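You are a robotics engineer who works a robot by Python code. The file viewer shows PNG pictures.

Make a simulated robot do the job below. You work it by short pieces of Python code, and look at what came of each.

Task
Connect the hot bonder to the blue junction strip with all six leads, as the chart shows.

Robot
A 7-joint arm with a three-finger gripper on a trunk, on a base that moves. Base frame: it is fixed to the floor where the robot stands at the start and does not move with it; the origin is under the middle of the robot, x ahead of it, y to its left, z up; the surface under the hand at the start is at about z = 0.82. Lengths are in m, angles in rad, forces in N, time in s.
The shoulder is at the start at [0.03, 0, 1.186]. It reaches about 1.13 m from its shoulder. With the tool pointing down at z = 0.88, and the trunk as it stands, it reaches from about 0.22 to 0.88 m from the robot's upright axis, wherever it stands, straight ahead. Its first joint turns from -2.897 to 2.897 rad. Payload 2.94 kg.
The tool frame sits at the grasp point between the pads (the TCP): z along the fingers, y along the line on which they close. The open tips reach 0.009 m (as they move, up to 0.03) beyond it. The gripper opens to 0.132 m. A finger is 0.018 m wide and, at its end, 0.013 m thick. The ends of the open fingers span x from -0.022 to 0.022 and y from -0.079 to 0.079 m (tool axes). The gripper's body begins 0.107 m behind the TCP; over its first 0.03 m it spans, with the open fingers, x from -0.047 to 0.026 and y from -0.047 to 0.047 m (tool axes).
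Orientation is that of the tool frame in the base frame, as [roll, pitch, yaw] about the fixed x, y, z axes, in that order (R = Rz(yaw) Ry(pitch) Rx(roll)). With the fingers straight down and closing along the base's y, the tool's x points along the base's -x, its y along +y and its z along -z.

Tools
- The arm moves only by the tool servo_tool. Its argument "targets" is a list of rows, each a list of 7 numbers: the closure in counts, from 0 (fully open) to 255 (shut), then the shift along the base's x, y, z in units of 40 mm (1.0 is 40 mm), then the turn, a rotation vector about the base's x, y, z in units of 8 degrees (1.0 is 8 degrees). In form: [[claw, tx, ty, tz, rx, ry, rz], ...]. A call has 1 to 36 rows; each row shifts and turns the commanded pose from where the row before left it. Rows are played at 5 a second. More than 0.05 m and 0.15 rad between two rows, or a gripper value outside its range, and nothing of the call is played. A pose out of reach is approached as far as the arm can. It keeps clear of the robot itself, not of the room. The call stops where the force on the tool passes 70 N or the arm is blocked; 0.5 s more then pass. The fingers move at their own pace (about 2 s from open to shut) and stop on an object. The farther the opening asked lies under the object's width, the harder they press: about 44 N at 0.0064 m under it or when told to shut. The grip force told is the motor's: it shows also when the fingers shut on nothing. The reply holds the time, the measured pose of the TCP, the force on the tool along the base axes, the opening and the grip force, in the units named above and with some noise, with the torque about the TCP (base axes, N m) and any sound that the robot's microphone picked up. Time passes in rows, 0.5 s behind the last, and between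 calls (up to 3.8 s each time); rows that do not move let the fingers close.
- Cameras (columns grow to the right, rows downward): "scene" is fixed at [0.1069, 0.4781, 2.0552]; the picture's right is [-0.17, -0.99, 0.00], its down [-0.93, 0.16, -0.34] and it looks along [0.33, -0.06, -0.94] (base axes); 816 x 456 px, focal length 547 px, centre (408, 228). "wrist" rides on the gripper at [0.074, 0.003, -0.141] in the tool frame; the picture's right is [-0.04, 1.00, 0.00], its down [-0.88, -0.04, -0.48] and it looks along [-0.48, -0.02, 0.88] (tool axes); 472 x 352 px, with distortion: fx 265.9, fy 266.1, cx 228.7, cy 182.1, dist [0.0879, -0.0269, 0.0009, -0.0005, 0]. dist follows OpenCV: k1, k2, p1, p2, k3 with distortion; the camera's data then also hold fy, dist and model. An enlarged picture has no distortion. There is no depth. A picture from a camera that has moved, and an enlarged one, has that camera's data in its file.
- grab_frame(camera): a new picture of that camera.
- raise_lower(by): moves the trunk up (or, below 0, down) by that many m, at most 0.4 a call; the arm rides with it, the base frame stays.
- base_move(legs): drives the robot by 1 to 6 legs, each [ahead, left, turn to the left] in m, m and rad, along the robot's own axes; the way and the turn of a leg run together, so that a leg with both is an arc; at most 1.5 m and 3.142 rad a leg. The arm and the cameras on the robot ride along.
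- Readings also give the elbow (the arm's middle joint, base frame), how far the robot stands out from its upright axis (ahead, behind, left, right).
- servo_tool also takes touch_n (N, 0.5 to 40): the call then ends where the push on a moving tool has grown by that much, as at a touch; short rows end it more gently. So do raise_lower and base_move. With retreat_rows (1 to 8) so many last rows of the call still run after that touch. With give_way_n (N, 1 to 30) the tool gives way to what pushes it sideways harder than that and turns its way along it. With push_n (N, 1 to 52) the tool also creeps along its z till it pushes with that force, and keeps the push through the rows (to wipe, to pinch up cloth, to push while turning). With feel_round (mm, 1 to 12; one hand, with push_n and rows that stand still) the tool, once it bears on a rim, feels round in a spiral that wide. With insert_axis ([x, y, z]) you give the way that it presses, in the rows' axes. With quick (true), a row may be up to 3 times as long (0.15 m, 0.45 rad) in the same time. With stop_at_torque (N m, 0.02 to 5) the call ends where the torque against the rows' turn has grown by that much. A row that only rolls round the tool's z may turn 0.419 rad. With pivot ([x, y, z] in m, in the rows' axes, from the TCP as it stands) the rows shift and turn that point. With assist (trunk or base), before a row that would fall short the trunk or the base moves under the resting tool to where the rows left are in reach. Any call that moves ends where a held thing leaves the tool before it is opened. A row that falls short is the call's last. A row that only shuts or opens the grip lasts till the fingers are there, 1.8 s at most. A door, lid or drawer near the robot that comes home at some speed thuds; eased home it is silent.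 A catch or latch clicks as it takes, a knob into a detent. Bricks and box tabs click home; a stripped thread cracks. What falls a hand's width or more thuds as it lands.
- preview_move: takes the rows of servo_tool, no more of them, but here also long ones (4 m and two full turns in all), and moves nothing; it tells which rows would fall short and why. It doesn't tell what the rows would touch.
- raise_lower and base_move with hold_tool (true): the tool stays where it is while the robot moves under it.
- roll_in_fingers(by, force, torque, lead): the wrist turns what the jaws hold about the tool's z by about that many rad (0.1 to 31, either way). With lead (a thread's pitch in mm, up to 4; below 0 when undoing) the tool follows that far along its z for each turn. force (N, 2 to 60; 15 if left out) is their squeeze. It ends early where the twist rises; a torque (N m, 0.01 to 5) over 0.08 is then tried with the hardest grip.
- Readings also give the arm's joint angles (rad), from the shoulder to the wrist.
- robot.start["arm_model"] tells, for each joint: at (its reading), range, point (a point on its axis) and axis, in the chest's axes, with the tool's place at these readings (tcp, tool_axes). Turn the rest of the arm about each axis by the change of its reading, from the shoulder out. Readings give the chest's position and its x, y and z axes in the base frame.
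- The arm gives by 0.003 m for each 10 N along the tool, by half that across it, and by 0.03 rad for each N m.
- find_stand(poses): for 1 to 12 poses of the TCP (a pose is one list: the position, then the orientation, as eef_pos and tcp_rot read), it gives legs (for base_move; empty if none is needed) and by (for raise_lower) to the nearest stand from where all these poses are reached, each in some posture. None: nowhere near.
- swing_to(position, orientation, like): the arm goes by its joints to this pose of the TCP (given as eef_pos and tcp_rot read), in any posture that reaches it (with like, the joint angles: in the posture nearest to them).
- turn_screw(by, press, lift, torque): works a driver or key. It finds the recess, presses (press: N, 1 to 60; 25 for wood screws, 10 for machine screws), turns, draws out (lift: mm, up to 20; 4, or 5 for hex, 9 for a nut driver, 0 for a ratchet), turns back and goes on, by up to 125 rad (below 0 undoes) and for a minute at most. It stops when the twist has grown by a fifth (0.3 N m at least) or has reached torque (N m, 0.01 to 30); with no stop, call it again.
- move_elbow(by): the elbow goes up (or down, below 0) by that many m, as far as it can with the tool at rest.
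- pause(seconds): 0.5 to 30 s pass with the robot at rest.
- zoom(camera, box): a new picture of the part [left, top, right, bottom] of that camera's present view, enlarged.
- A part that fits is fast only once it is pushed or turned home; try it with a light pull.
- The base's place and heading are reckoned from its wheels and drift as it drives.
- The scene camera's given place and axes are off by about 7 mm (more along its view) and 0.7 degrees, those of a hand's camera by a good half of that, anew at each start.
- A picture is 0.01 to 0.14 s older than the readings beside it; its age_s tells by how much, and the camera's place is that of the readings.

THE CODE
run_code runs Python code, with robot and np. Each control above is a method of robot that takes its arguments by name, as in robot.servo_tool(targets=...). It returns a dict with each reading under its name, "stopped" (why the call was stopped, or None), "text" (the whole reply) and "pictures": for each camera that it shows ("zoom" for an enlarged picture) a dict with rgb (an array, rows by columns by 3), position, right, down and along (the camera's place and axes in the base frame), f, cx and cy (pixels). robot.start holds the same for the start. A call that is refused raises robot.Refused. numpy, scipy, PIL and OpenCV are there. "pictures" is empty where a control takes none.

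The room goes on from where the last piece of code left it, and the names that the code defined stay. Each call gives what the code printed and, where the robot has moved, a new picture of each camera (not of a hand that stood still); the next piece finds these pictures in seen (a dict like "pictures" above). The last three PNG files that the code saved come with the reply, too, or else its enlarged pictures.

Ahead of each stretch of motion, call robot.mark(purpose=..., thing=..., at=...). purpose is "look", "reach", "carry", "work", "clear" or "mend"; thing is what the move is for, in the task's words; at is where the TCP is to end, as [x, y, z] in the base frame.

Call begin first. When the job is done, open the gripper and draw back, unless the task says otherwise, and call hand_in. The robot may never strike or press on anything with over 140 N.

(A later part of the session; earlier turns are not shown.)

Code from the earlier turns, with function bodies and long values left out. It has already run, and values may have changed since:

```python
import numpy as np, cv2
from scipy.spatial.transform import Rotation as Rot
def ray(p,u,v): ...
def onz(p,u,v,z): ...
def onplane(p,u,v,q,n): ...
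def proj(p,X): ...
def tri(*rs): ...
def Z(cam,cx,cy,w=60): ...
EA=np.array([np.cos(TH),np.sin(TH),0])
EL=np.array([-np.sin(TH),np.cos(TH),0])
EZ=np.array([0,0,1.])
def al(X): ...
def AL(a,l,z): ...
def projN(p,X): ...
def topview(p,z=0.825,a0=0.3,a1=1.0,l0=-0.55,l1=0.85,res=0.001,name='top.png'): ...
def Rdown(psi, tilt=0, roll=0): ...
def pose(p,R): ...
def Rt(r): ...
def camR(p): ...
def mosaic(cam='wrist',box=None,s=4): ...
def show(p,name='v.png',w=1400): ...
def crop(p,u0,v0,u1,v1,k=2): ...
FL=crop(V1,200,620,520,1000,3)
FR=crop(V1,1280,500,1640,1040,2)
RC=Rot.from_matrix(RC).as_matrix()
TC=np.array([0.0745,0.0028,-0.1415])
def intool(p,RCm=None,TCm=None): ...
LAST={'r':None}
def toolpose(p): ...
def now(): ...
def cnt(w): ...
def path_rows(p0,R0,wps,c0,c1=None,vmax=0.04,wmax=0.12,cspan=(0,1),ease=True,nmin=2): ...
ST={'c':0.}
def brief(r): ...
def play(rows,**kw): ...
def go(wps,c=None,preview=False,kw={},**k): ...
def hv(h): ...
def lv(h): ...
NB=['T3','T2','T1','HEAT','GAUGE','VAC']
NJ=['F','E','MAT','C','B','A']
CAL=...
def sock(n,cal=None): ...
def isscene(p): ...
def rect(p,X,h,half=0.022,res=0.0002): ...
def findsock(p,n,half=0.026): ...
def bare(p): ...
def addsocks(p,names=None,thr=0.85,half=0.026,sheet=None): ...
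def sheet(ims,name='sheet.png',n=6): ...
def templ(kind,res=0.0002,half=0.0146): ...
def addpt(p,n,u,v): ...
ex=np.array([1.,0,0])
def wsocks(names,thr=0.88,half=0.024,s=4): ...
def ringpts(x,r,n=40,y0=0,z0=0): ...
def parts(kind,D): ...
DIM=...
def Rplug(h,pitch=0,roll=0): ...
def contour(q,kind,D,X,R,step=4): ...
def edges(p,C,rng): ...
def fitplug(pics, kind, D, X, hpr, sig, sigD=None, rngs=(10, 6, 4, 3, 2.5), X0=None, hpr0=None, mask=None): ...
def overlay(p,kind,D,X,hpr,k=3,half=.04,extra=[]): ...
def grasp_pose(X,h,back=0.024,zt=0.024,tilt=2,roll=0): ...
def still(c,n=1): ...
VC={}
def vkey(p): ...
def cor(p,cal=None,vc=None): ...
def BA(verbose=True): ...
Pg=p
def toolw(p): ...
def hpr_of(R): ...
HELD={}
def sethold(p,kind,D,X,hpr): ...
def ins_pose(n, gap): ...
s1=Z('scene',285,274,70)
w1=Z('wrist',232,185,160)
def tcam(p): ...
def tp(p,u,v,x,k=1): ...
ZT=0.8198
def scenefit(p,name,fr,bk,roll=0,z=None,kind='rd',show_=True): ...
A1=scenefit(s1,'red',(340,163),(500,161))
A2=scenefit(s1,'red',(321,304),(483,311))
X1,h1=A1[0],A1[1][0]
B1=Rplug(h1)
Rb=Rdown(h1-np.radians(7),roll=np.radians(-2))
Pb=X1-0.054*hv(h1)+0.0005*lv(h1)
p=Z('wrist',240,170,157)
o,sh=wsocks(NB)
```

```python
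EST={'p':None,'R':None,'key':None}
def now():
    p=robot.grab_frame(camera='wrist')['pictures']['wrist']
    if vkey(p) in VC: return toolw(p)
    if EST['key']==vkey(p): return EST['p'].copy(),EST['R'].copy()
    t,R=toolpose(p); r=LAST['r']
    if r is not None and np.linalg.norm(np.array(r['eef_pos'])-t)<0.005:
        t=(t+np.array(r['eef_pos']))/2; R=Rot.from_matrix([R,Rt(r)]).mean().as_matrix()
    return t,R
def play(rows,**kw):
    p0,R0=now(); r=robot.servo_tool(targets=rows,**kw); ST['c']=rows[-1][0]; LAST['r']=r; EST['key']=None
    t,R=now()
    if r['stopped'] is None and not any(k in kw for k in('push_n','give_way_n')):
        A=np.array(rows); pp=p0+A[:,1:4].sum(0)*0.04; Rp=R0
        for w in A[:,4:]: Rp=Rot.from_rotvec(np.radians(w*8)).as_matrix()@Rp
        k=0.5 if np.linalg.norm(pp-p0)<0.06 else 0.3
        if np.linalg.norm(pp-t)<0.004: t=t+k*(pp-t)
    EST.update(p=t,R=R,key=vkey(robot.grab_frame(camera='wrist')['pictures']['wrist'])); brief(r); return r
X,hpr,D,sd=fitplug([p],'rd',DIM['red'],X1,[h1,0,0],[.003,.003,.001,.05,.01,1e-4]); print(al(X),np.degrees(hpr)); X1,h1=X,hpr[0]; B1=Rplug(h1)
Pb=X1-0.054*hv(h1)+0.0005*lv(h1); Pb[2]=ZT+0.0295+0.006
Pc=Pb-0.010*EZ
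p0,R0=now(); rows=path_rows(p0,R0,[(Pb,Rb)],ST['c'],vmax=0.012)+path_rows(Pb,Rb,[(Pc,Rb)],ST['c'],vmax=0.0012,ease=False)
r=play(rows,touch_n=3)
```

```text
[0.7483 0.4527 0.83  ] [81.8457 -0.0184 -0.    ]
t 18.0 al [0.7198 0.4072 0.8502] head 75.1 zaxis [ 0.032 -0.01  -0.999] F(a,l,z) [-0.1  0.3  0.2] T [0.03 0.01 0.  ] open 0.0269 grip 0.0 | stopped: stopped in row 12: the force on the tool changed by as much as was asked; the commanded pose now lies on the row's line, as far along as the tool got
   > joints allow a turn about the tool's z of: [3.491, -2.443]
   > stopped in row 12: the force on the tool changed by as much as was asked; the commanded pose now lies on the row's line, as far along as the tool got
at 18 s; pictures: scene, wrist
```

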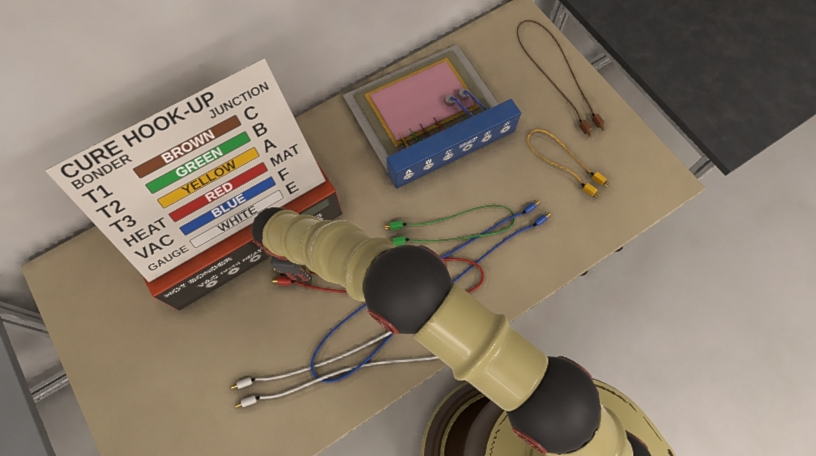

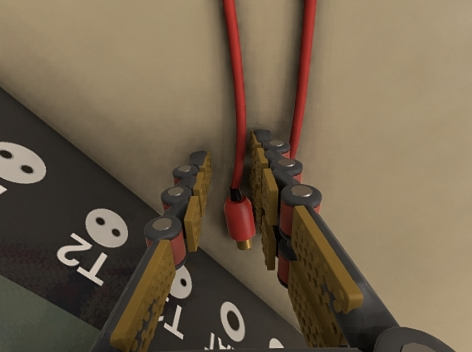

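```python
Rg=Rdown(h1,roll=np.radians(-3.5)); zg=0.8502+0.0012
def pf(x,y,z=zg): q=X1+x*hv(h1)+y*lv(h1); q[2]=z; return q
robot.mark(purpose='mend',thing='red lead',at=[float(x) for x in pf(-0.023,0.0)])
r=go([(pf(-0.054,0.006),Rb),(pf(-0.0535,0.010),Rdown(h1,roll=np.radians(-3.5))),(pf(-0.047,0.0005),Rg),(pf(-0.023,0.0),Rg)],vmax=0.005,kw=dict(touch_n=5))
p=Z('wrist',245,175,157); o,sh=wsocks(NB); print(o); BA(False); show(dict(rgb=cv2.resize(p['rgb'],None,fx=2,fy=2,interpolation=cv2.INTER_CUBIC)),'v.png')
X,hpr,D,sd=fitplug([p],'rd',DIM['red'],X1,[h1,0,0],[.003,.003,.001,.05,.01,1e-4]); print(al(X),np.degrees(hpr)); sethold(p,'rd',DIM['red'],X,hpr)
```

```text
t 21.0 al [0.7361 0.4331 0.8517] head 82.1 zaxis [ 0.06  -0.013 -0.998] F(a,l,z) [-0.5  0.2  0.6] T [-0.05 -0.02 -0.02] open 0.0269 grip 0.1 | stopped: None
   > joints allow a turn about the tool's z of: [3.491, -2.443]
   err mm [-0.1 -0.1  0.3] deg [-0.26  0.02  0.22] rows 12 q [-0.401, 0.77, 0.422, 1.175, -0.075, 0.737, -0.571]
[('T2', 0.95), ('HEAT', 0.95)]
[0.7485 0.4528 0.8301] [81.69   0.109  0.   ]
in hand mm [-23.3   0.8  21.2] axis [-1.    -0.007 -0.007] side [-0.006  0.998 -0.062]
at 21 s; pictures: scene, wrist, v.png
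```

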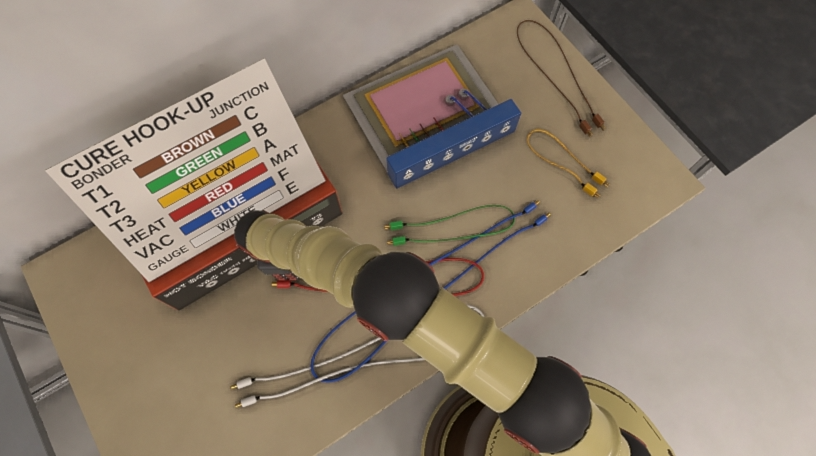

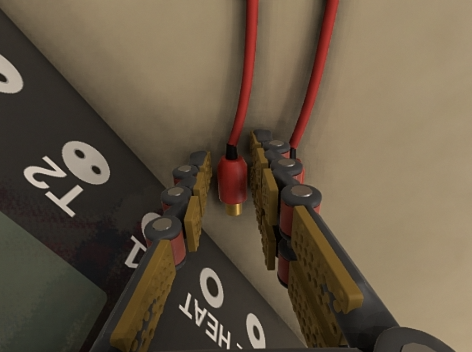

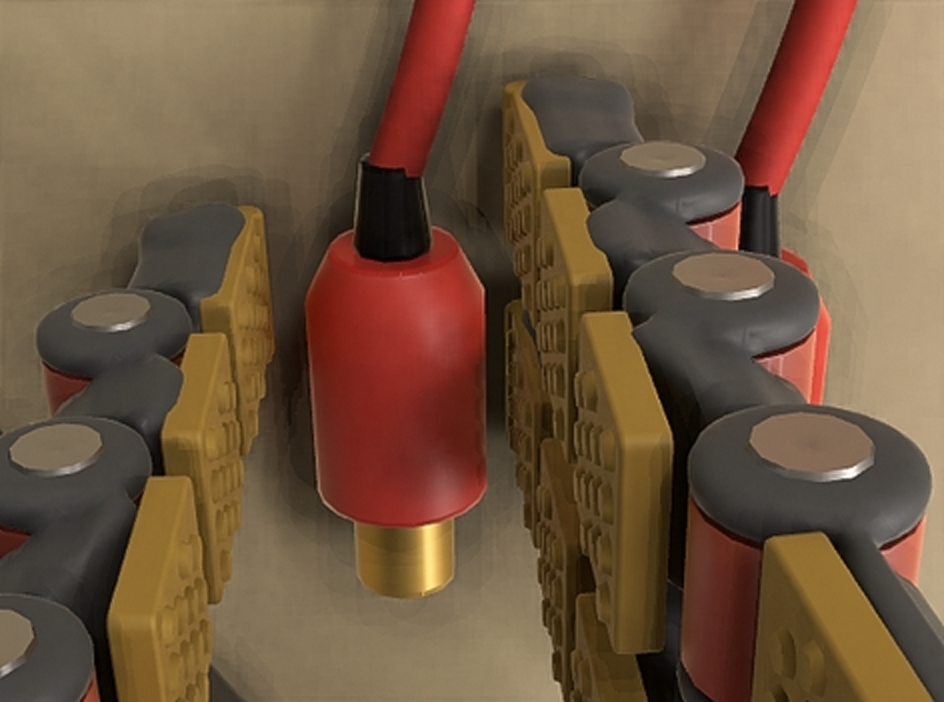

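```python
def look_held(p=None,sig=[.003,.003,.002,.05,.05,1e-4],rngs=(14,8,5,3,2.5),ret=False):
    p=p or Z('wrist',233,188,118); t,R=toolw(p)
    X=t+R@HELD['x']; hpr=hpr_of(R@HELD['R']); sig=list(sig)
    if HELD['kind']=='tc': sig[5]=0.05
    X,hpr,D,sd=fitplug([p],HELD['kind'],HELD['D'],X,hpr,sig,rngs=rngs); sethold(p,HELD['kind'],HELD['D'],X,hpr)
    print('   plug at',al(X),np.degrees(hpr).round(1),'sd',(sd[:3]*1000).round(2),np.degrees(sd[3:6]).round(1)); HELD.update(X=X,hpr=hpr,p=p)
    return overlay(p,HELD['kind'],D,X,hpr)
r=play(still(cnt(0.012),3)); o1=look_held()
robot.mark(purpose='carry',thing='red lead',at=[float(x) for x in ins_pose('MAT',-0.0125)[0]])
p0,R0=now(); r=go([(p0-0.012*R0[:,2],R0)],vmax=0.004); o2=look_held()
sheet([o1,o2],n=2)
```

```text
t 22.6 al [0.7364 0.4329 0.8515] head 82.1 zaxis [ 0.061 -0.006 -0.998] F(a,l,z) [ 0.1 -1.   0. ] T [-0.    0.02  0.  ] open 0.0198 grip 44.3 | stopped: None
   > mean force: [-0.26, 0.08, 0.15]
   > joints allow a turn about the tool's z of: [3.491, -2.443]
in hand mm [-22.8  -0.1  21.3] axis [-1.    -0.014 -0.018] side [-0.013  0.998 -0.062]
   plug at [0.7503 0.4518 0.831 ] [81.3  1.2  0. ] sd [0.22 0.05 0.32] [0.1 0.6 0. ]
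t 23.9 al [0.7362 0.4335 0.8626] head 82.1 zaxis [ 0.061 -0.005 -0.998] F(a,l,z) [-0.3  0.1 -0.1] T [ 0.01 -0.    0.02] open 0.0198 grip 44.0 | stopped: None
   > joints allow a turn about the tool's z of: [3.491, -2.443]
   err mm [ 0.4  0.2 -0.9] deg [ 0.02 -0.03  0.03] rows 6 q [-0.4, 0.752, 0.421, 1.183, -0.07, 0.742, -0.576]
in hand mm [-22.9  -0.2  21.4] axis [-1.    -0.015 -0.021] side [-0.013  0.998 -0.062]
   plug at [0.7503 0.4523 0.8405] [81.4  1.3 -0. ] sd [0.22 0.05 0.33] [0.2 0.6 0. ]
at 24 s; pictures: scene, wrist, sheet.png
```

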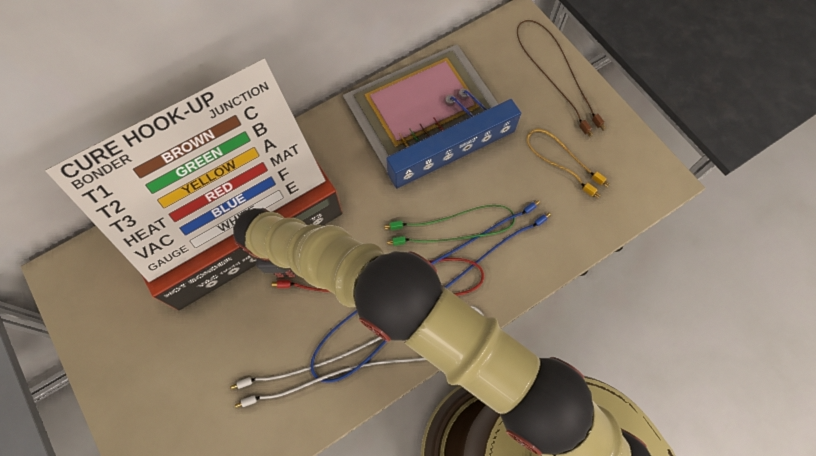

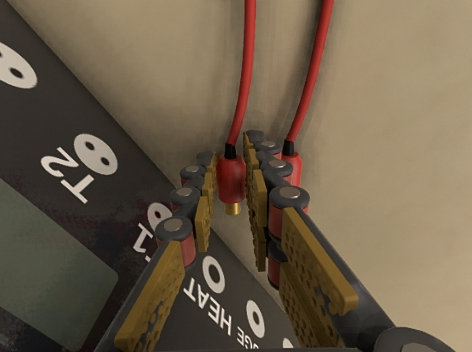

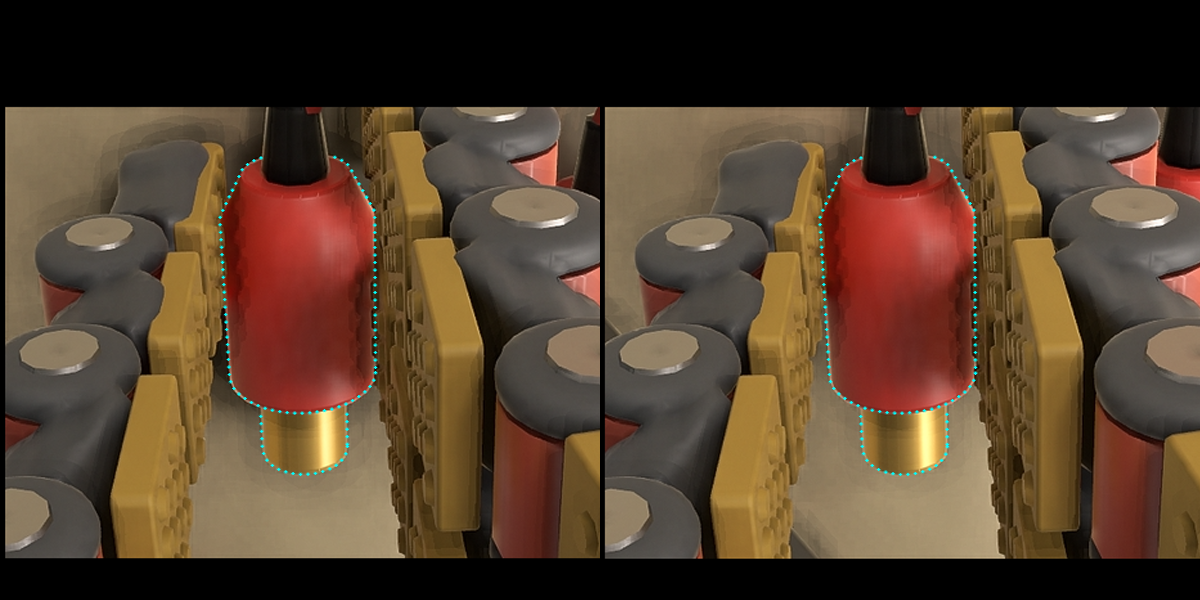

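```python
p0,R0=now()
r=go([(p0-0.03*R0[:,2]-0.005*EA,R0),(AL(0.68,0.37,0.975),Rdown(np.radians(70)))],vmax=0.02,wmax=0.08)
o2=look_held(); sheet([o2],n=1)
```

```text
t 26.5 al [0.6811 0.3697 0.9751] head 70.1 zaxis [-0.004 -0.006 -1.   ] F(a,l,z) [ 0.1  1.2 -0.1] T [ 0.01 -0.03  0.  ] open 0.0198 grip 44.1 | stopped: None
   > joints allow a turn about the tool's z of: [3.491, -2.443]
   err mm [ 1.1 -0.3  0.1] deg [-0.33  0.2   0.13] rows 10 q [-0.323, 0.463, 0.436, 1.407, 0.0, 0.836, -0.494]
in hand mm [-23.3  -0.1  22.1] axis [-1.    -0.013 -0.025] side [-0.012  0.998 -0.062]
   plug at [0.6975 0.3862 0.9515] [69.3  1.   3.6] sd [0.21 0.05 0.32] [0.2 0.6 0. ]
at 27 s; pictures: scene, wrist, sheet.png
```

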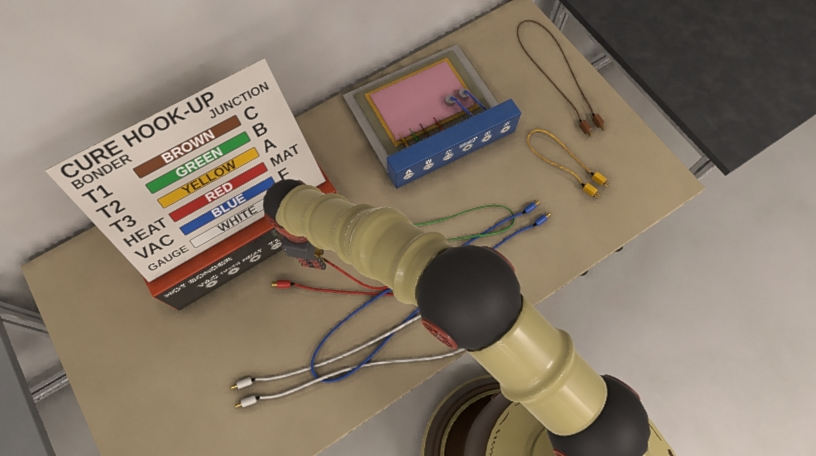

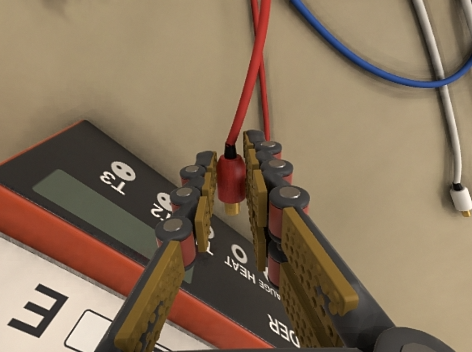

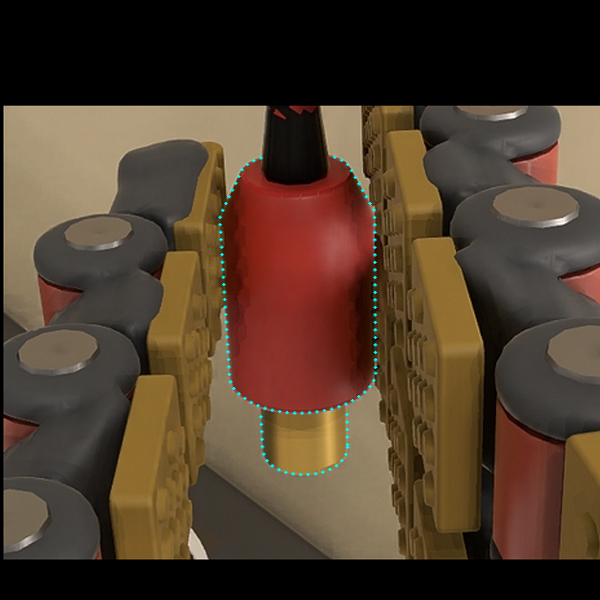

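```python
HELD['x']=np.array([-0.0229,-0.0001,0.0214])
Pi,Ri=ins_pose('MAT',0.010)
wp=[(AL(0.61,0.15,1.06),Rdown(np.radians(44))),(AL(0.66,-0.05,0.97),Rdown(np.radians(23))),(Pi-0.02*hv(sock('MAT')[1])+0.012*EZ,Ri),(Pi,Ri)]
r=go(wp,vmax=0.03)
o,sh=wsocks(NJ); print(o); BA()
o2=look_held(); sheet([o2],n=1)
```

```text
t 32.0 al [ 0.7152 -0.082   0.8858] head 20.1 zaxis [-0.019 -0.013 -1.   ] F(a,l,z) [ 0.5 -0.1  0.5] T [-0.04  0.01 -0.02] open 0.0198 grip 43.7 | stopped: None
   > joints allow a turn about the tool's z of: [3.316, -2.618]
   err mm [-1.7 -0.5 -0.4] deg [-0.23 -0.27  0.03] rows 22 q [0.365, 0.695, 0.431, 1.215, -0.012, 0.813, -0.3]
[('F', 0.97), ('MAT', 0.91), ('B', 0.96)]
rms 0.42 n 53 last view corr [ 0.1 -0.3  0.4]
he [-0.  -1.8  1.6  3.1 -4.6  3.6] sd [0.5 0.5 0.8 1.9 2.  1.9]
B [0.7887 0.3224 0.8642] 24.35 [ 0.055  -0.0002] sd [0.5 0.6 0.9]
J [ 0.7526 -0.1944  0.8639] 19.21 [0.055  0.0001] sd [1.  0.8 1. ]
in hand mm [-23.7   0.1  22.5] axis [-0.999  0.002 -0.051] side [ 0.005  0.998 -0.062]
   plug at [ 0.7373 -0.0831  0.8625] [20.2  1.6  3.2] sd [0.22 0.07 0.36] [0.2 0.8 0. ]
at 32 s; pictures: scene, wrist, sheet.png
```

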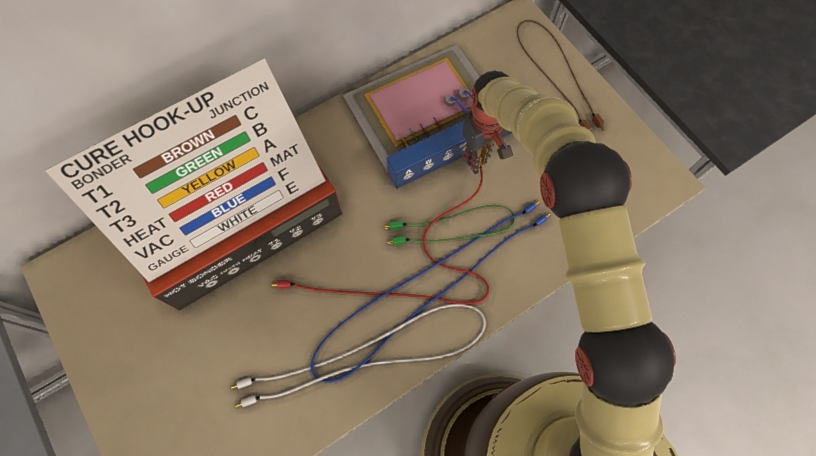

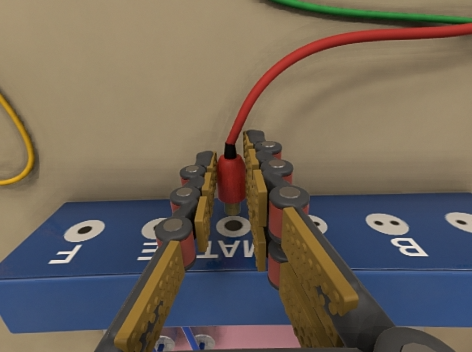

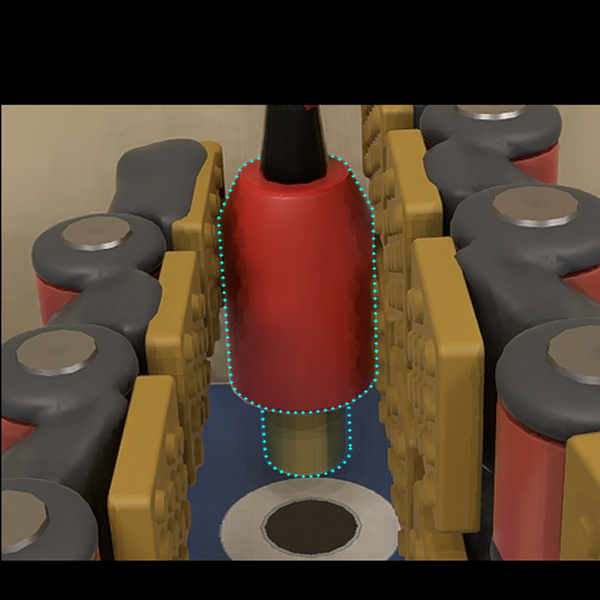

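```python
HELD['x']=np.array([-0.0230,0.0001,0.0215]); HELD['R']=Rot.from_rotvec([0,0.015,0]).as_matrix()@HELD['R']; print(HELD['R'][:,0])
def rel(n):
    # pin tip against the socket: depth (in > 0), left, up in mm
    t,R=now(); S,h=sock(n); Lp=HELD['D'][3 if HELD['kind']=='tc' else 2]; Rp=R@HELD['R']; tip=t+R@HELD['x']+Lp*Rp[:,0]
    d=Rplug(h).T@(tip-S); print('   tip vs',n,'in,left,up mm',(d*1000).round(1),'angles',np.degrees(hpr_of(Rplug(h).T@Rp)).round(1)); return d
def insert(n,touch=8,over=0.003,v=0.002):
    Lp=HELD['D'][3 if HELD['kind']=='tc' else 2]; p0,R0=now()
    Pa,Ra=ins_pose(n,0.003); Pb,_=ins_pose(n,-Lp-over)
    rows=path_rows(p0,R0,[(Pa,Ra)],ST['c'],vmax=0.003,wmax=0.02,ease=False,nmin=3)+path_rows(Pa,Ra,[(Pb,Ra)],ST['c'],vmax=v,ease=False)
    r=play(rows,touch_n=touch); rel(n); return r
rel('MAT')
robot.mark(purpose='work',thing='red lead',at=[float(x) for x in ins_pose('MAT',-0.0125)[0]])
r=insert('MAT')
o,sh=wsocks(['F','B','A']); print(o); BA(False); o2=look_held(); rel('MAT'); sheet([o2],n=1)
```

```text
[-0.9994  0.0021 -0.0358]
   tip vs MAT in,left,up mm [-12.2  -0.1  -0.1] angles [1.  0.7 3.2]
t 34.1 al [ 0.7299 -0.0827  0.8867] head 19.1 zaxis [-0.032 -0.006 -0.999] F(a,l,z) [0.3 2.5 1.8] T [ 0.   -0.09  0.08] open 0.0198 grip 44.0 | stopped: stopped in row 8: the force on the tool changed by as much as was asked; the commanded pose now lies on the row's line, as far along as the tool got
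   > joints allow a turn about the tool's z of: [3.142, -2.618]
   > stopped in row 8: the force on the tool changed by as much as was asked; the commanded pose now lies on the row's line, as far along as the tool got
   tip vs MAT in,left,up mm [ 3.4 -0.3  0.6] angles [0.  0.2 3.8]
[('F', 0.94), ('B', 0.93)]
in hand mm [-22.6  -0.1  22.4] axis [-0.997 -0.008  0.08 ] side [-0.013  0.998 -0.062]
   plug at [ 0.7512 -0.0843  0.8633] [18.7 -6.5  3.8] sd [0.28 0.04 0.41] [0.2 0.8 0. ]
   tip vs MAT in,left,up mm [ 1.9 -0.1 -1.8] angles [-0.6 -6.5  3.8]
at 34 s; pictures: scene, wrist, sheet.png
```

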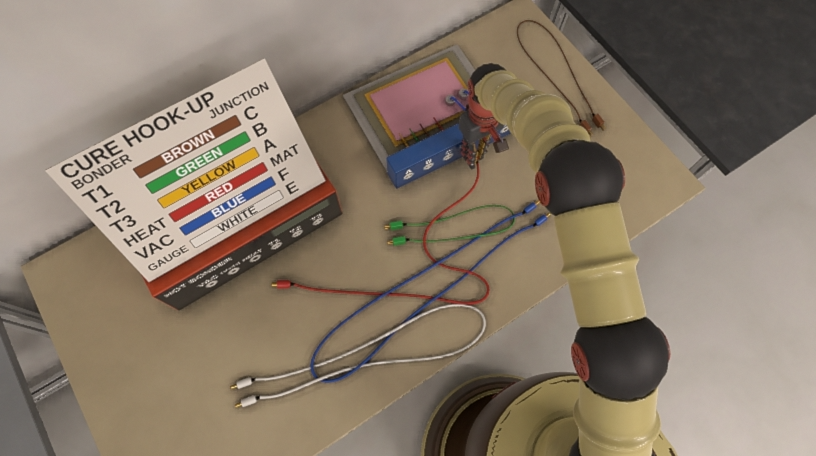

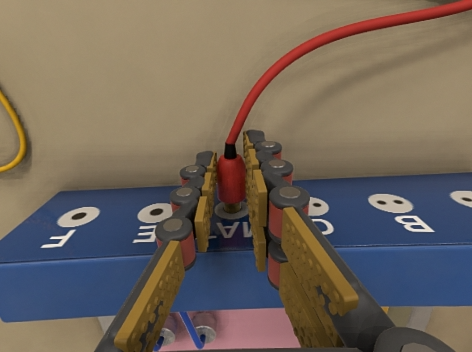

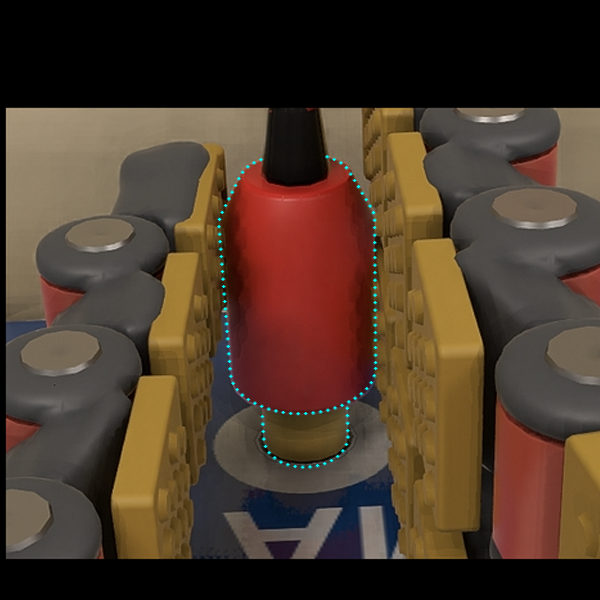

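```python
HELD['x']=np.array([-0.0230,0.0,0.0215]); HELD['R']=Rot.from_rotvec([0,0.116,0]).as_matrix()@HELD['R']; print(HELD['R'][:,0]); rel('MAT')
def line(d,n,c=None): 
    d=np.array(d)/n/0.04; return [[float(ST['c'] if c is None else c),float(d[0]),float(d[1]),float(d[2]),0,0,0]]*n
hJ=sock('MAT')[1]
r=play(line(0.002*hv(hJ)+0.0003*lv(hJ)+0.0003*EZ,1)+line(0.011*hv(hJ),6),touch_n=22); rel('MAT')
p=Z('wrist',233,195,100); show(dict(rgb=cv2.resize(p['rgb'],None,fx=2,fy=2,interpolation=cv2.INTER_CUBIC)),'v.png')
```

```text
[-0.9808 -0.008   0.195 ]
   tip vs MAT in,left,up mm [ 2.1  0.  -2.3] angles [ -0.5 -13.1   3.8]
t 35.8 al [ 0.7369 -0.0832  0.8883] head 18.9 zaxis [-0.042 -0.008 -0.999] F(a,l,z) [-11.9   2.6   5.6] T [0.03 0.03 0.03] open 0.0198 grip 43.7 | stopped: None
   > joints allow a turn about the tool's z of: [3.142, -2.618]
   tip vs MAT in,left,up mm [ 9.3 -0.2 -0.8] angles [ -0.7 -13.7   3.8]
at 36 s; pictures: scene, wrist, v.png
```

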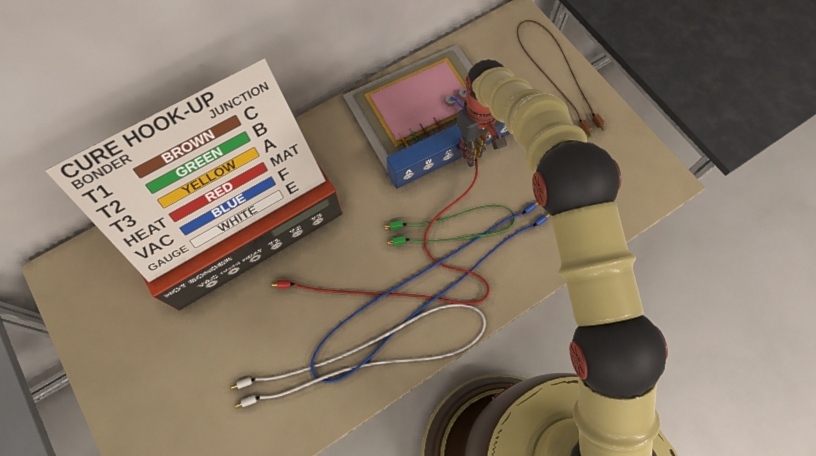

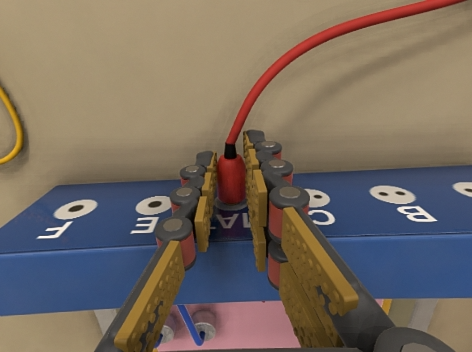

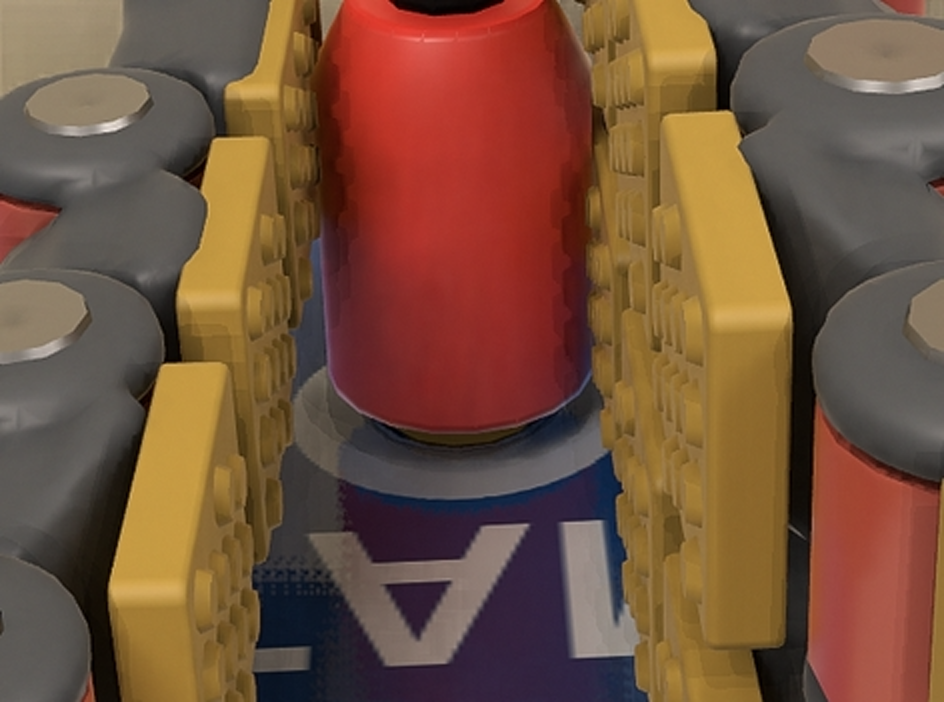

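```python
HELD['R']=Rplug(np.pi,0,0)@np.diag([1,-1,-1.]); HELD['R']=Rot.from_rotvec([0,-0.01,0.01]).as_matrix()@HELD['R']; print(HELD['R'])
o,sh=wsocks(['F','E','B','A']); print(o); BA(False); rel('MAT')
t,R=now(); piv=R@HELD['x']
rows=line(0.006*hv(hJ)+0.0003*lv(hJ)+0.0003*EZ,5)
w=-lv(hJ)*1.8/8/5
rows=[row[:4]+[float(x) for x in w] for row in rows]+still(ST['c'],1)
r=play(rows,touch_n=18,pivot=[float(x) for x in piv])
o,sh=wsocks(['F','E','B','A']); print(o); BA(False); rel('MAT')
p=Z('wrist',233,195,100); show(dict(rgb=cv2.resize(p['rgb'],None,fx=2,fy=2,interpolation=cv2.INTER_CUBIC)),'v.png')
```

```text
[[-0.9999 -0.01    0.01  ]
 [-0.01    1.      0.    ]
 [-0.01   -0.     -1.    ]]
[('F', 0.95), ('E', 0.89), ('B', 0.93)]
   tip vs MAT in,left,up mm [9.  0.2 0.2] angles [-0.9 -1.9  0.2]
t 37.1 al [ 0.7411 -0.0833  0.8873] head 19.2 zaxis [-0.02  0.   -1.  ] F(a,l,z) [-18.    1.1   5.8] T [0.04 0.18 0.09] open 0.0198 grip 43.6 | stopped: None
   > joints allow a turn about the tool's z of: [3.142, -2.618]
   > heard: snap
[('F', 0.97), ('E', 0.92), ('B', 0.96)]
   tip vs MAT in,left,up mm [13.   0.1  0.1] angles [-0.7 -0.6  0.4]
at 37 s; pictures: scene, wrist, v.png
```

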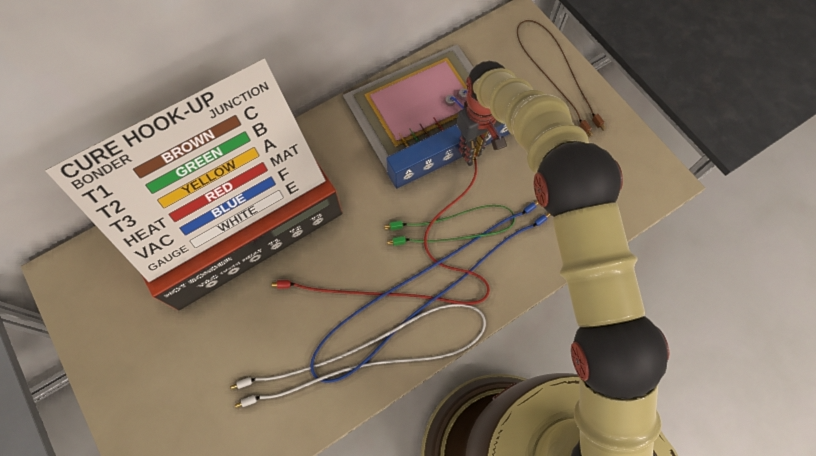

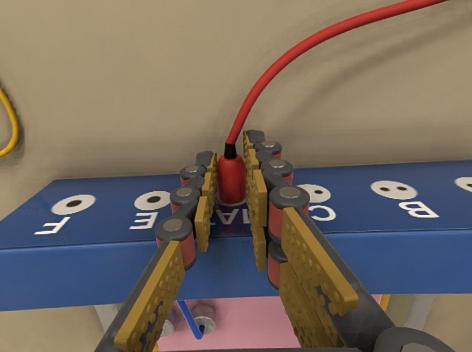

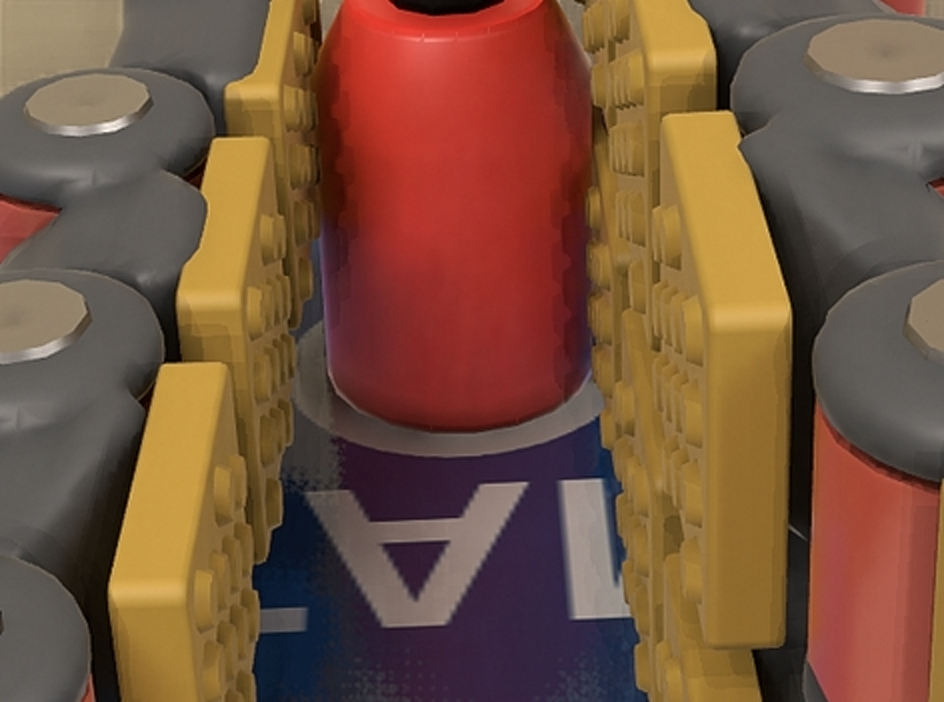

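```python
r=play(line(-0.0085*hv(hJ)+0.0005*EZ,4)+still(ST['c'],2))
o,sh=wsocks(['F','E','B','A']); BA(False); rel('MAT')
p=Z('wrist',233,195,100); show(dict(rgb=cv2.resize(p['rgb'],None,fx=2,fy=2,interpolation=cv2.INTER_CUBIC)),'v.png')
```

```text
t 38.4 al [ 0.7401 -0.083   0.8872] head 19.1 zaxis [-0.005  0.004 -1.   ] F(a,l,z) [ 3.5 -1.1 -2.4] T [ 0.01  0.02 -0.01] open 0.0198 grip 43.8 | stopped: None
   > mean force: [3.12, -0.36, -1.71]
   > joints allow a turn about the tool's z of: [3.142, -2.618]
   tip vs MAT in,left,up mm [13.   0.1  0.3] angles [-0.8  0.4  0.3]
at 38 s; pictures: scene, wrist, v.png
```

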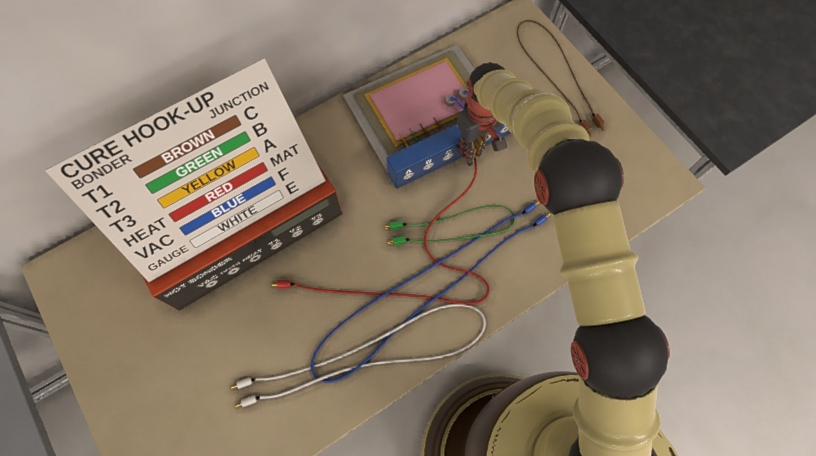

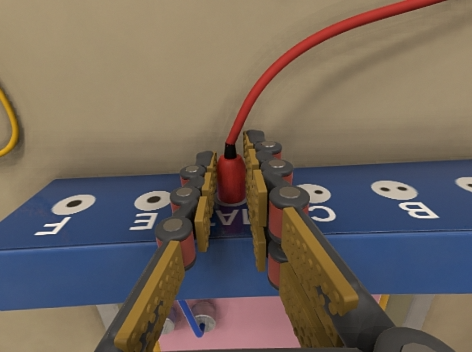

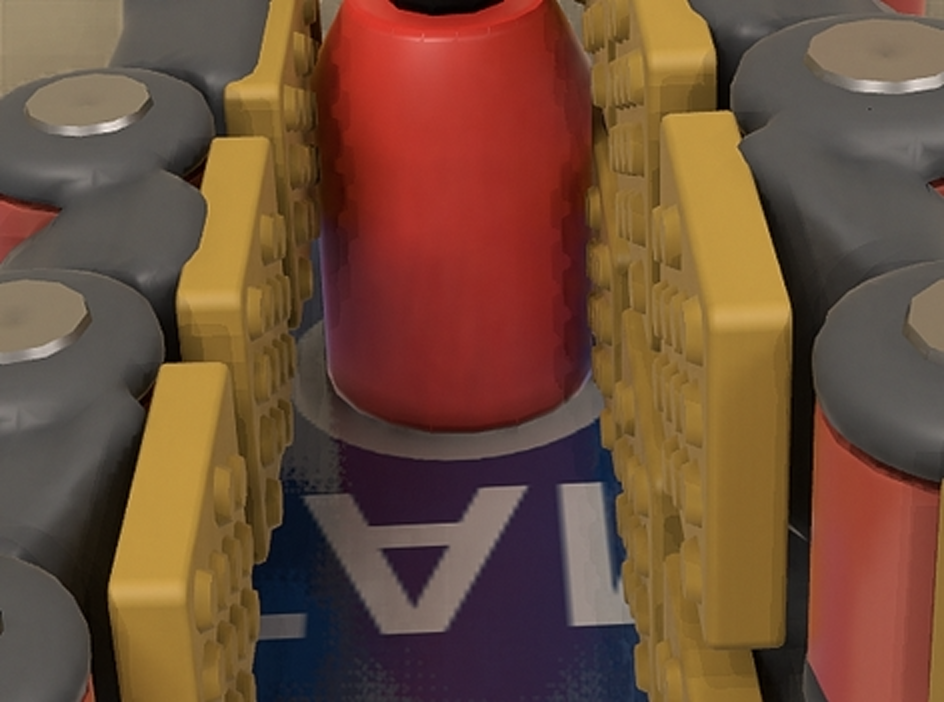

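```python
s1=Z('scene',283,284,70)
def autofit(p,name,X,h,roll=0,kind='rd',z=None):
    D=DIM[name if kind=='rd' else 'tc']
    X,hpr,D,sd=fitplug([p],kind,D,X,[h,0,roll],[.004,.004,1e-5 if isscene(p) else 0.0007,.1,.02,1e-4 if kind=='rd' else .02],rngs=(20,14,8,5,3,2.5))
    print(name,al(X),np.degrees(hpr).round(1)); return X,hpr,overlay(p,kind,D,X,hpr)
A2=autofit(s1,'red',AL(0.722,0.474,ZT+.010),np.radians(79)); sheet([A2[2]],n=1)
```

```text
red [0.7179 0.4752 0.8298] [81.7  0.8  0. ]
at 38 s; pictures: sheet.png
```

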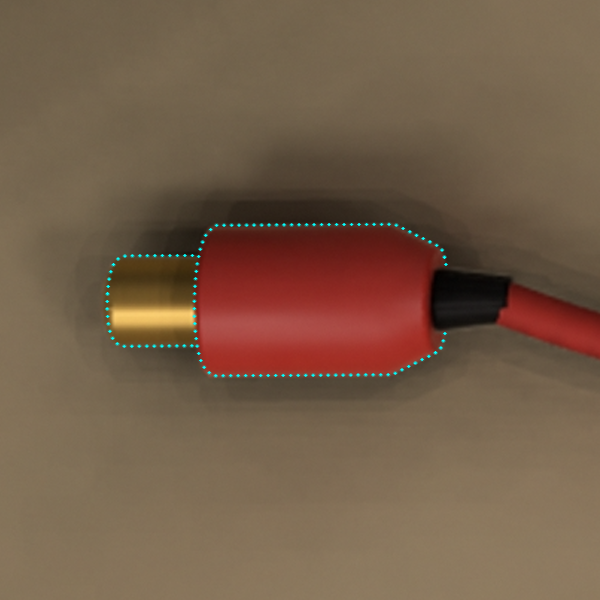

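```python
def fl(x): return [float(v) for v in x]
def release(n,thing,w=0.030,up=0.045):
    p0,R0=now(); h=sock(n)[1]; end=p0+up*EZ-0.008*hv(h)
    robot.mark(purpose='clear',thing=thing,at=fl(end))
    rows=still(cnt(w),1)+path_rows(p0,R0,[(p0+0.4*up*EZ-0.002*hv(h),R0),(end,R0)],cnt(w),vmax=0.025)
    return play(rows)
TIP=0.0295
def gpose(X,h,back=0.0232,clear=0.0007,roll=0,tilt=0,side=0):
    R=Rdown(h,np.radians(tilt),np.radians(roll)); ax=X-back*hv(h)+side*lv(h)
    low=abs(np.sin(np.radians(roll)))*0.026+abs(np.sin(np.radians(tilt)))*0.022
    d=ax[2]-(ZT+clear+low); return ax-(TIP-d)*R[:,2],R
release('MAT','red lead')
X2,h2=A2[0],A2[1][0]; Gp,Rg=gpose(X2,h2)
robot.mark(purpose='reach',thing='red lead',at=fl(Gp))
r=go([(AL(0.69,-0.03,0.975),Rdown(np.radians(26))),(AL(0.67,0.36,0.97),Rdown(np.radians(72))),(Gp+0.065*EZ,Rg),(Gp+0.03*EZ,Rg)])
p=Z('wrist',233,172,118); o,sh=wsocks(NB); print(o); BA(False)
A2=autofit(p,'red',X2,h2); sheet([A2[2]],n=1)
```

```text
t 40.7 al [ 0.7316 -0.0826  0.9314] head 19.1 zaxis [-0.006  0.004 -1.   ] F(a,l,z) [ 0.5 -0.  -0.4] T [ 0.    0.   -0.02] open 0.0298 grip 0.0 | stopped: None
   > joints allow a turn about the tool's z of: [3.142, -2.618]
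t 45.5 al [0.7051 0.4549 0.8811] head 81.4 zaxis [-0.001 -0.003 -1.   ] F(a,l,z) [-0.2 -0.   0.1] T [ 0.02 -0.01  0.  ] open 0.0298 grip 0.0 | stopped: None
   > joints allow a turn about the tool's z of: [3.491, -2.269]
   err mm [-0.5 -0.6  1.1] deg [-0.15  0.07 -0.3 ] rows 18 q [-0.428, 0.689, 0.45, 1.208, 0.0, 0.791, -0.588]
[('T2', 0.96), ('T1', 0.96), ('GAUGE', 0.96), ('VAC', 0.96)]
red [0.7178 0.4751 0.83  ] [81.5  0.4  0. ]
at 46 s; pictures: scene, wrist, sheet.png
```

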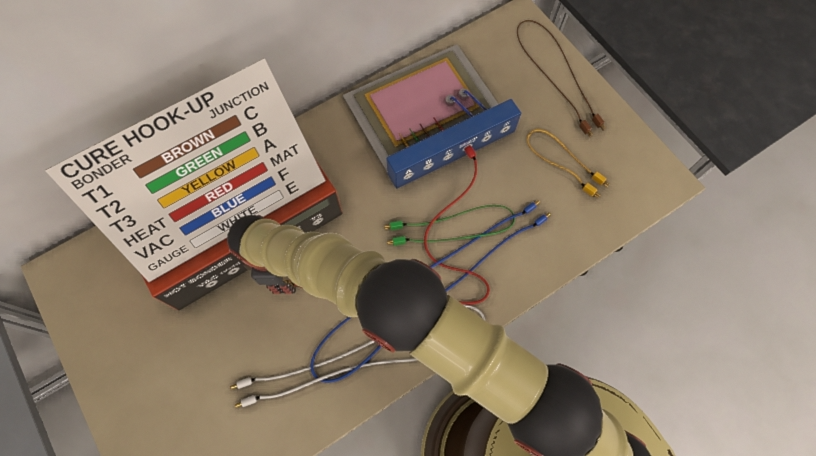

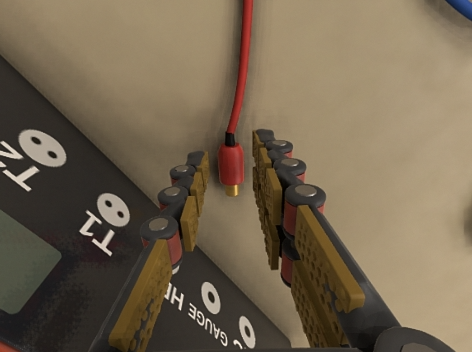

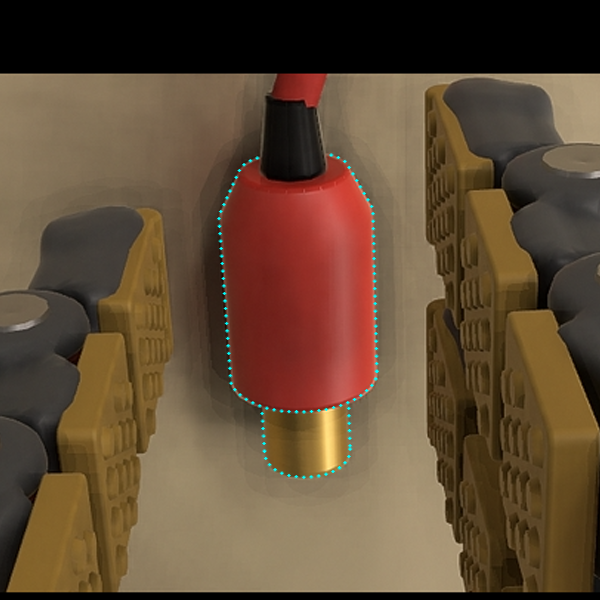

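```python
def grip(name,X,h,kind='rd',width=0.020,roll0=0,**g):
    Gp,Rg=gpose(X,h,**g); p0,R0=now()
    rows=path_rows(p0,R0,[(Gp+0.6*(p0[2]-Gp[2])*EZ,Rg),(Gp,Rg)],ST['c'],vmax=0.012)
    r=play(rows+still(ST['c'],1)+still(cnt(width-0.008),2))
    D=DIM[name if kind=='rd' else 'tc']; t,R=now()
    HELD.update(kind=kind,D=D,x=R.T@(X-t)*[1,0,1],R=R.T@Rplug(h,0,roll0)); print('   expected in hand',(HELD['x']*1000).round(1))
    o,sh=wsocks(NB+NJ); print(o)
    if o: BA(False)
    t,R=now(); HELD.update(x=R.T@(X-t)*[1,0,1])
    return look_held(sig=[.002,.002,.0003,.05,.006,1e-4])
o1=grip('red',A2[0],A2[1][0],tilt=2); sheet([o1],n=1)
```

```text
t 48.4 al [0.7046 0.4552 0.8509] head 81.4 zaxis [ 0.008  0.035 -0.999] F(a,l,z) [0.1 0.3 0.8] T [ 0.   -0.02  0.02] open 0.0198 grip 43.4 | stopped: None
   > mean force: [-0.04, -0.27, 0.08]
   > joints allow a turn about the tool's z of: [3.491, -2.269]
   expected in hand [-23.1  -0.   21.7]
[('T1', 0.97), ('GAUGE', 0.97)]
in hand mm [-23.6  -0.   21.3] axis [-0.999 -0.008  0.034] side [-0.008  1.    -0.003]
   plug at [0.717  0.4762 0.8302] [81.   0.1 -0. ] sd [0.17 0.05 0.23] [0.2 0.3 0. ]
at 48 s; pictures: scene, wrist, sheet.png
```

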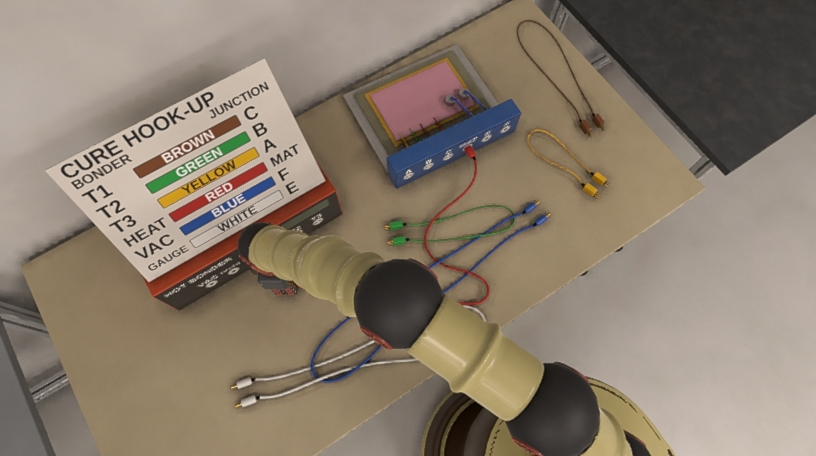

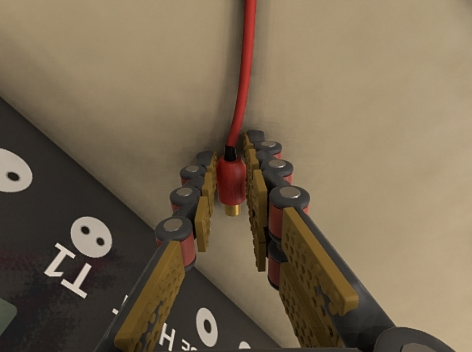

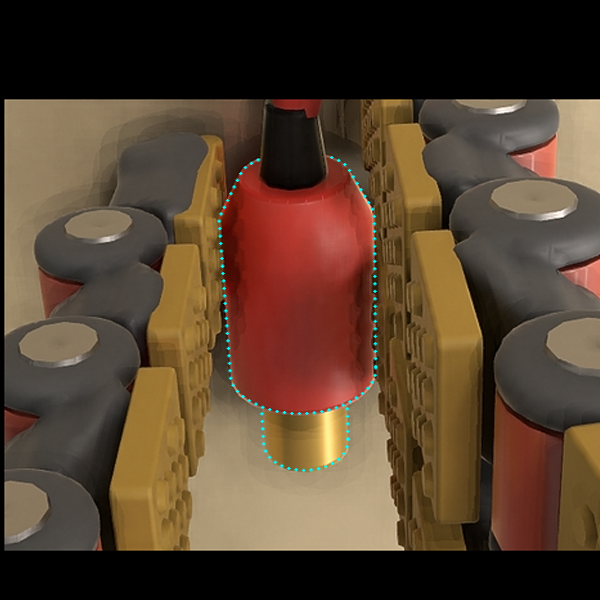

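```python
def preinsert_look(n,names=None):
    o,sh=wsocks(names or (NB if n in NB else NJ)); print(o); BA(False)
    im=look_held(sig=[.0004,.001,.0002,.03,.008,1e-4]); rel(n); return im
Pi,Ri=ins_pose('HEAT',0.008); p0,R0=now()
robot.mark(purpose='carry',thing='red lead',at=fl(ins_pose('HEAT',-0.0125)[0]))
r=go([(p0+0.018*EZ,Rdown(np.radians(76),np.radians(2))),(Pi-0.015*EA-0.005*EL+0.002*EZ,Rdown(np.radians(32),np.radians(2))),(Pi,Ri)],vmax=0.015,wmax=0.11)
sheet([preinsert_look('HEAT')],n=1)
```

```text
t 51.8 al [0.7422 0.4874 0.885 ] head 25.0 zaxis [ 0.033  0.019 -0.999] F(a,l,z) [-0.6 -0.1 -1.3] T [ 0.01 -0.04  0.02] open 0.0198 grip 43.7 | stopped: None
   > joints allow a turn about the tool's z of: [2.443, -3.316]
   err mm [0.3 0.8 0. ] deg [ 0.27 -0.13  0.11] rows 12 q [-0.454, 0.784, 0.396, 1.086, -0.016, 0.833, 0.435]
[('T2', 0.95), ('VAC', 0.96)]
in hand mm [-23.7  -0.1  21.3] axis [-1.    -0.     0.028] side [-0.001  1.    -0.003]
   plug at [0.767  0.4889 0.864 ] [25.   0.5  0.4] sd [0.13 0.04 0.17] [0.2 0.4 0. ]
   tip vs HEAT in,left,up mm [-7.4  1.9 -0.4] angles [0.6 0.5 0.4]
at 52 s; pictures: scene, wrist, sheet.png
```

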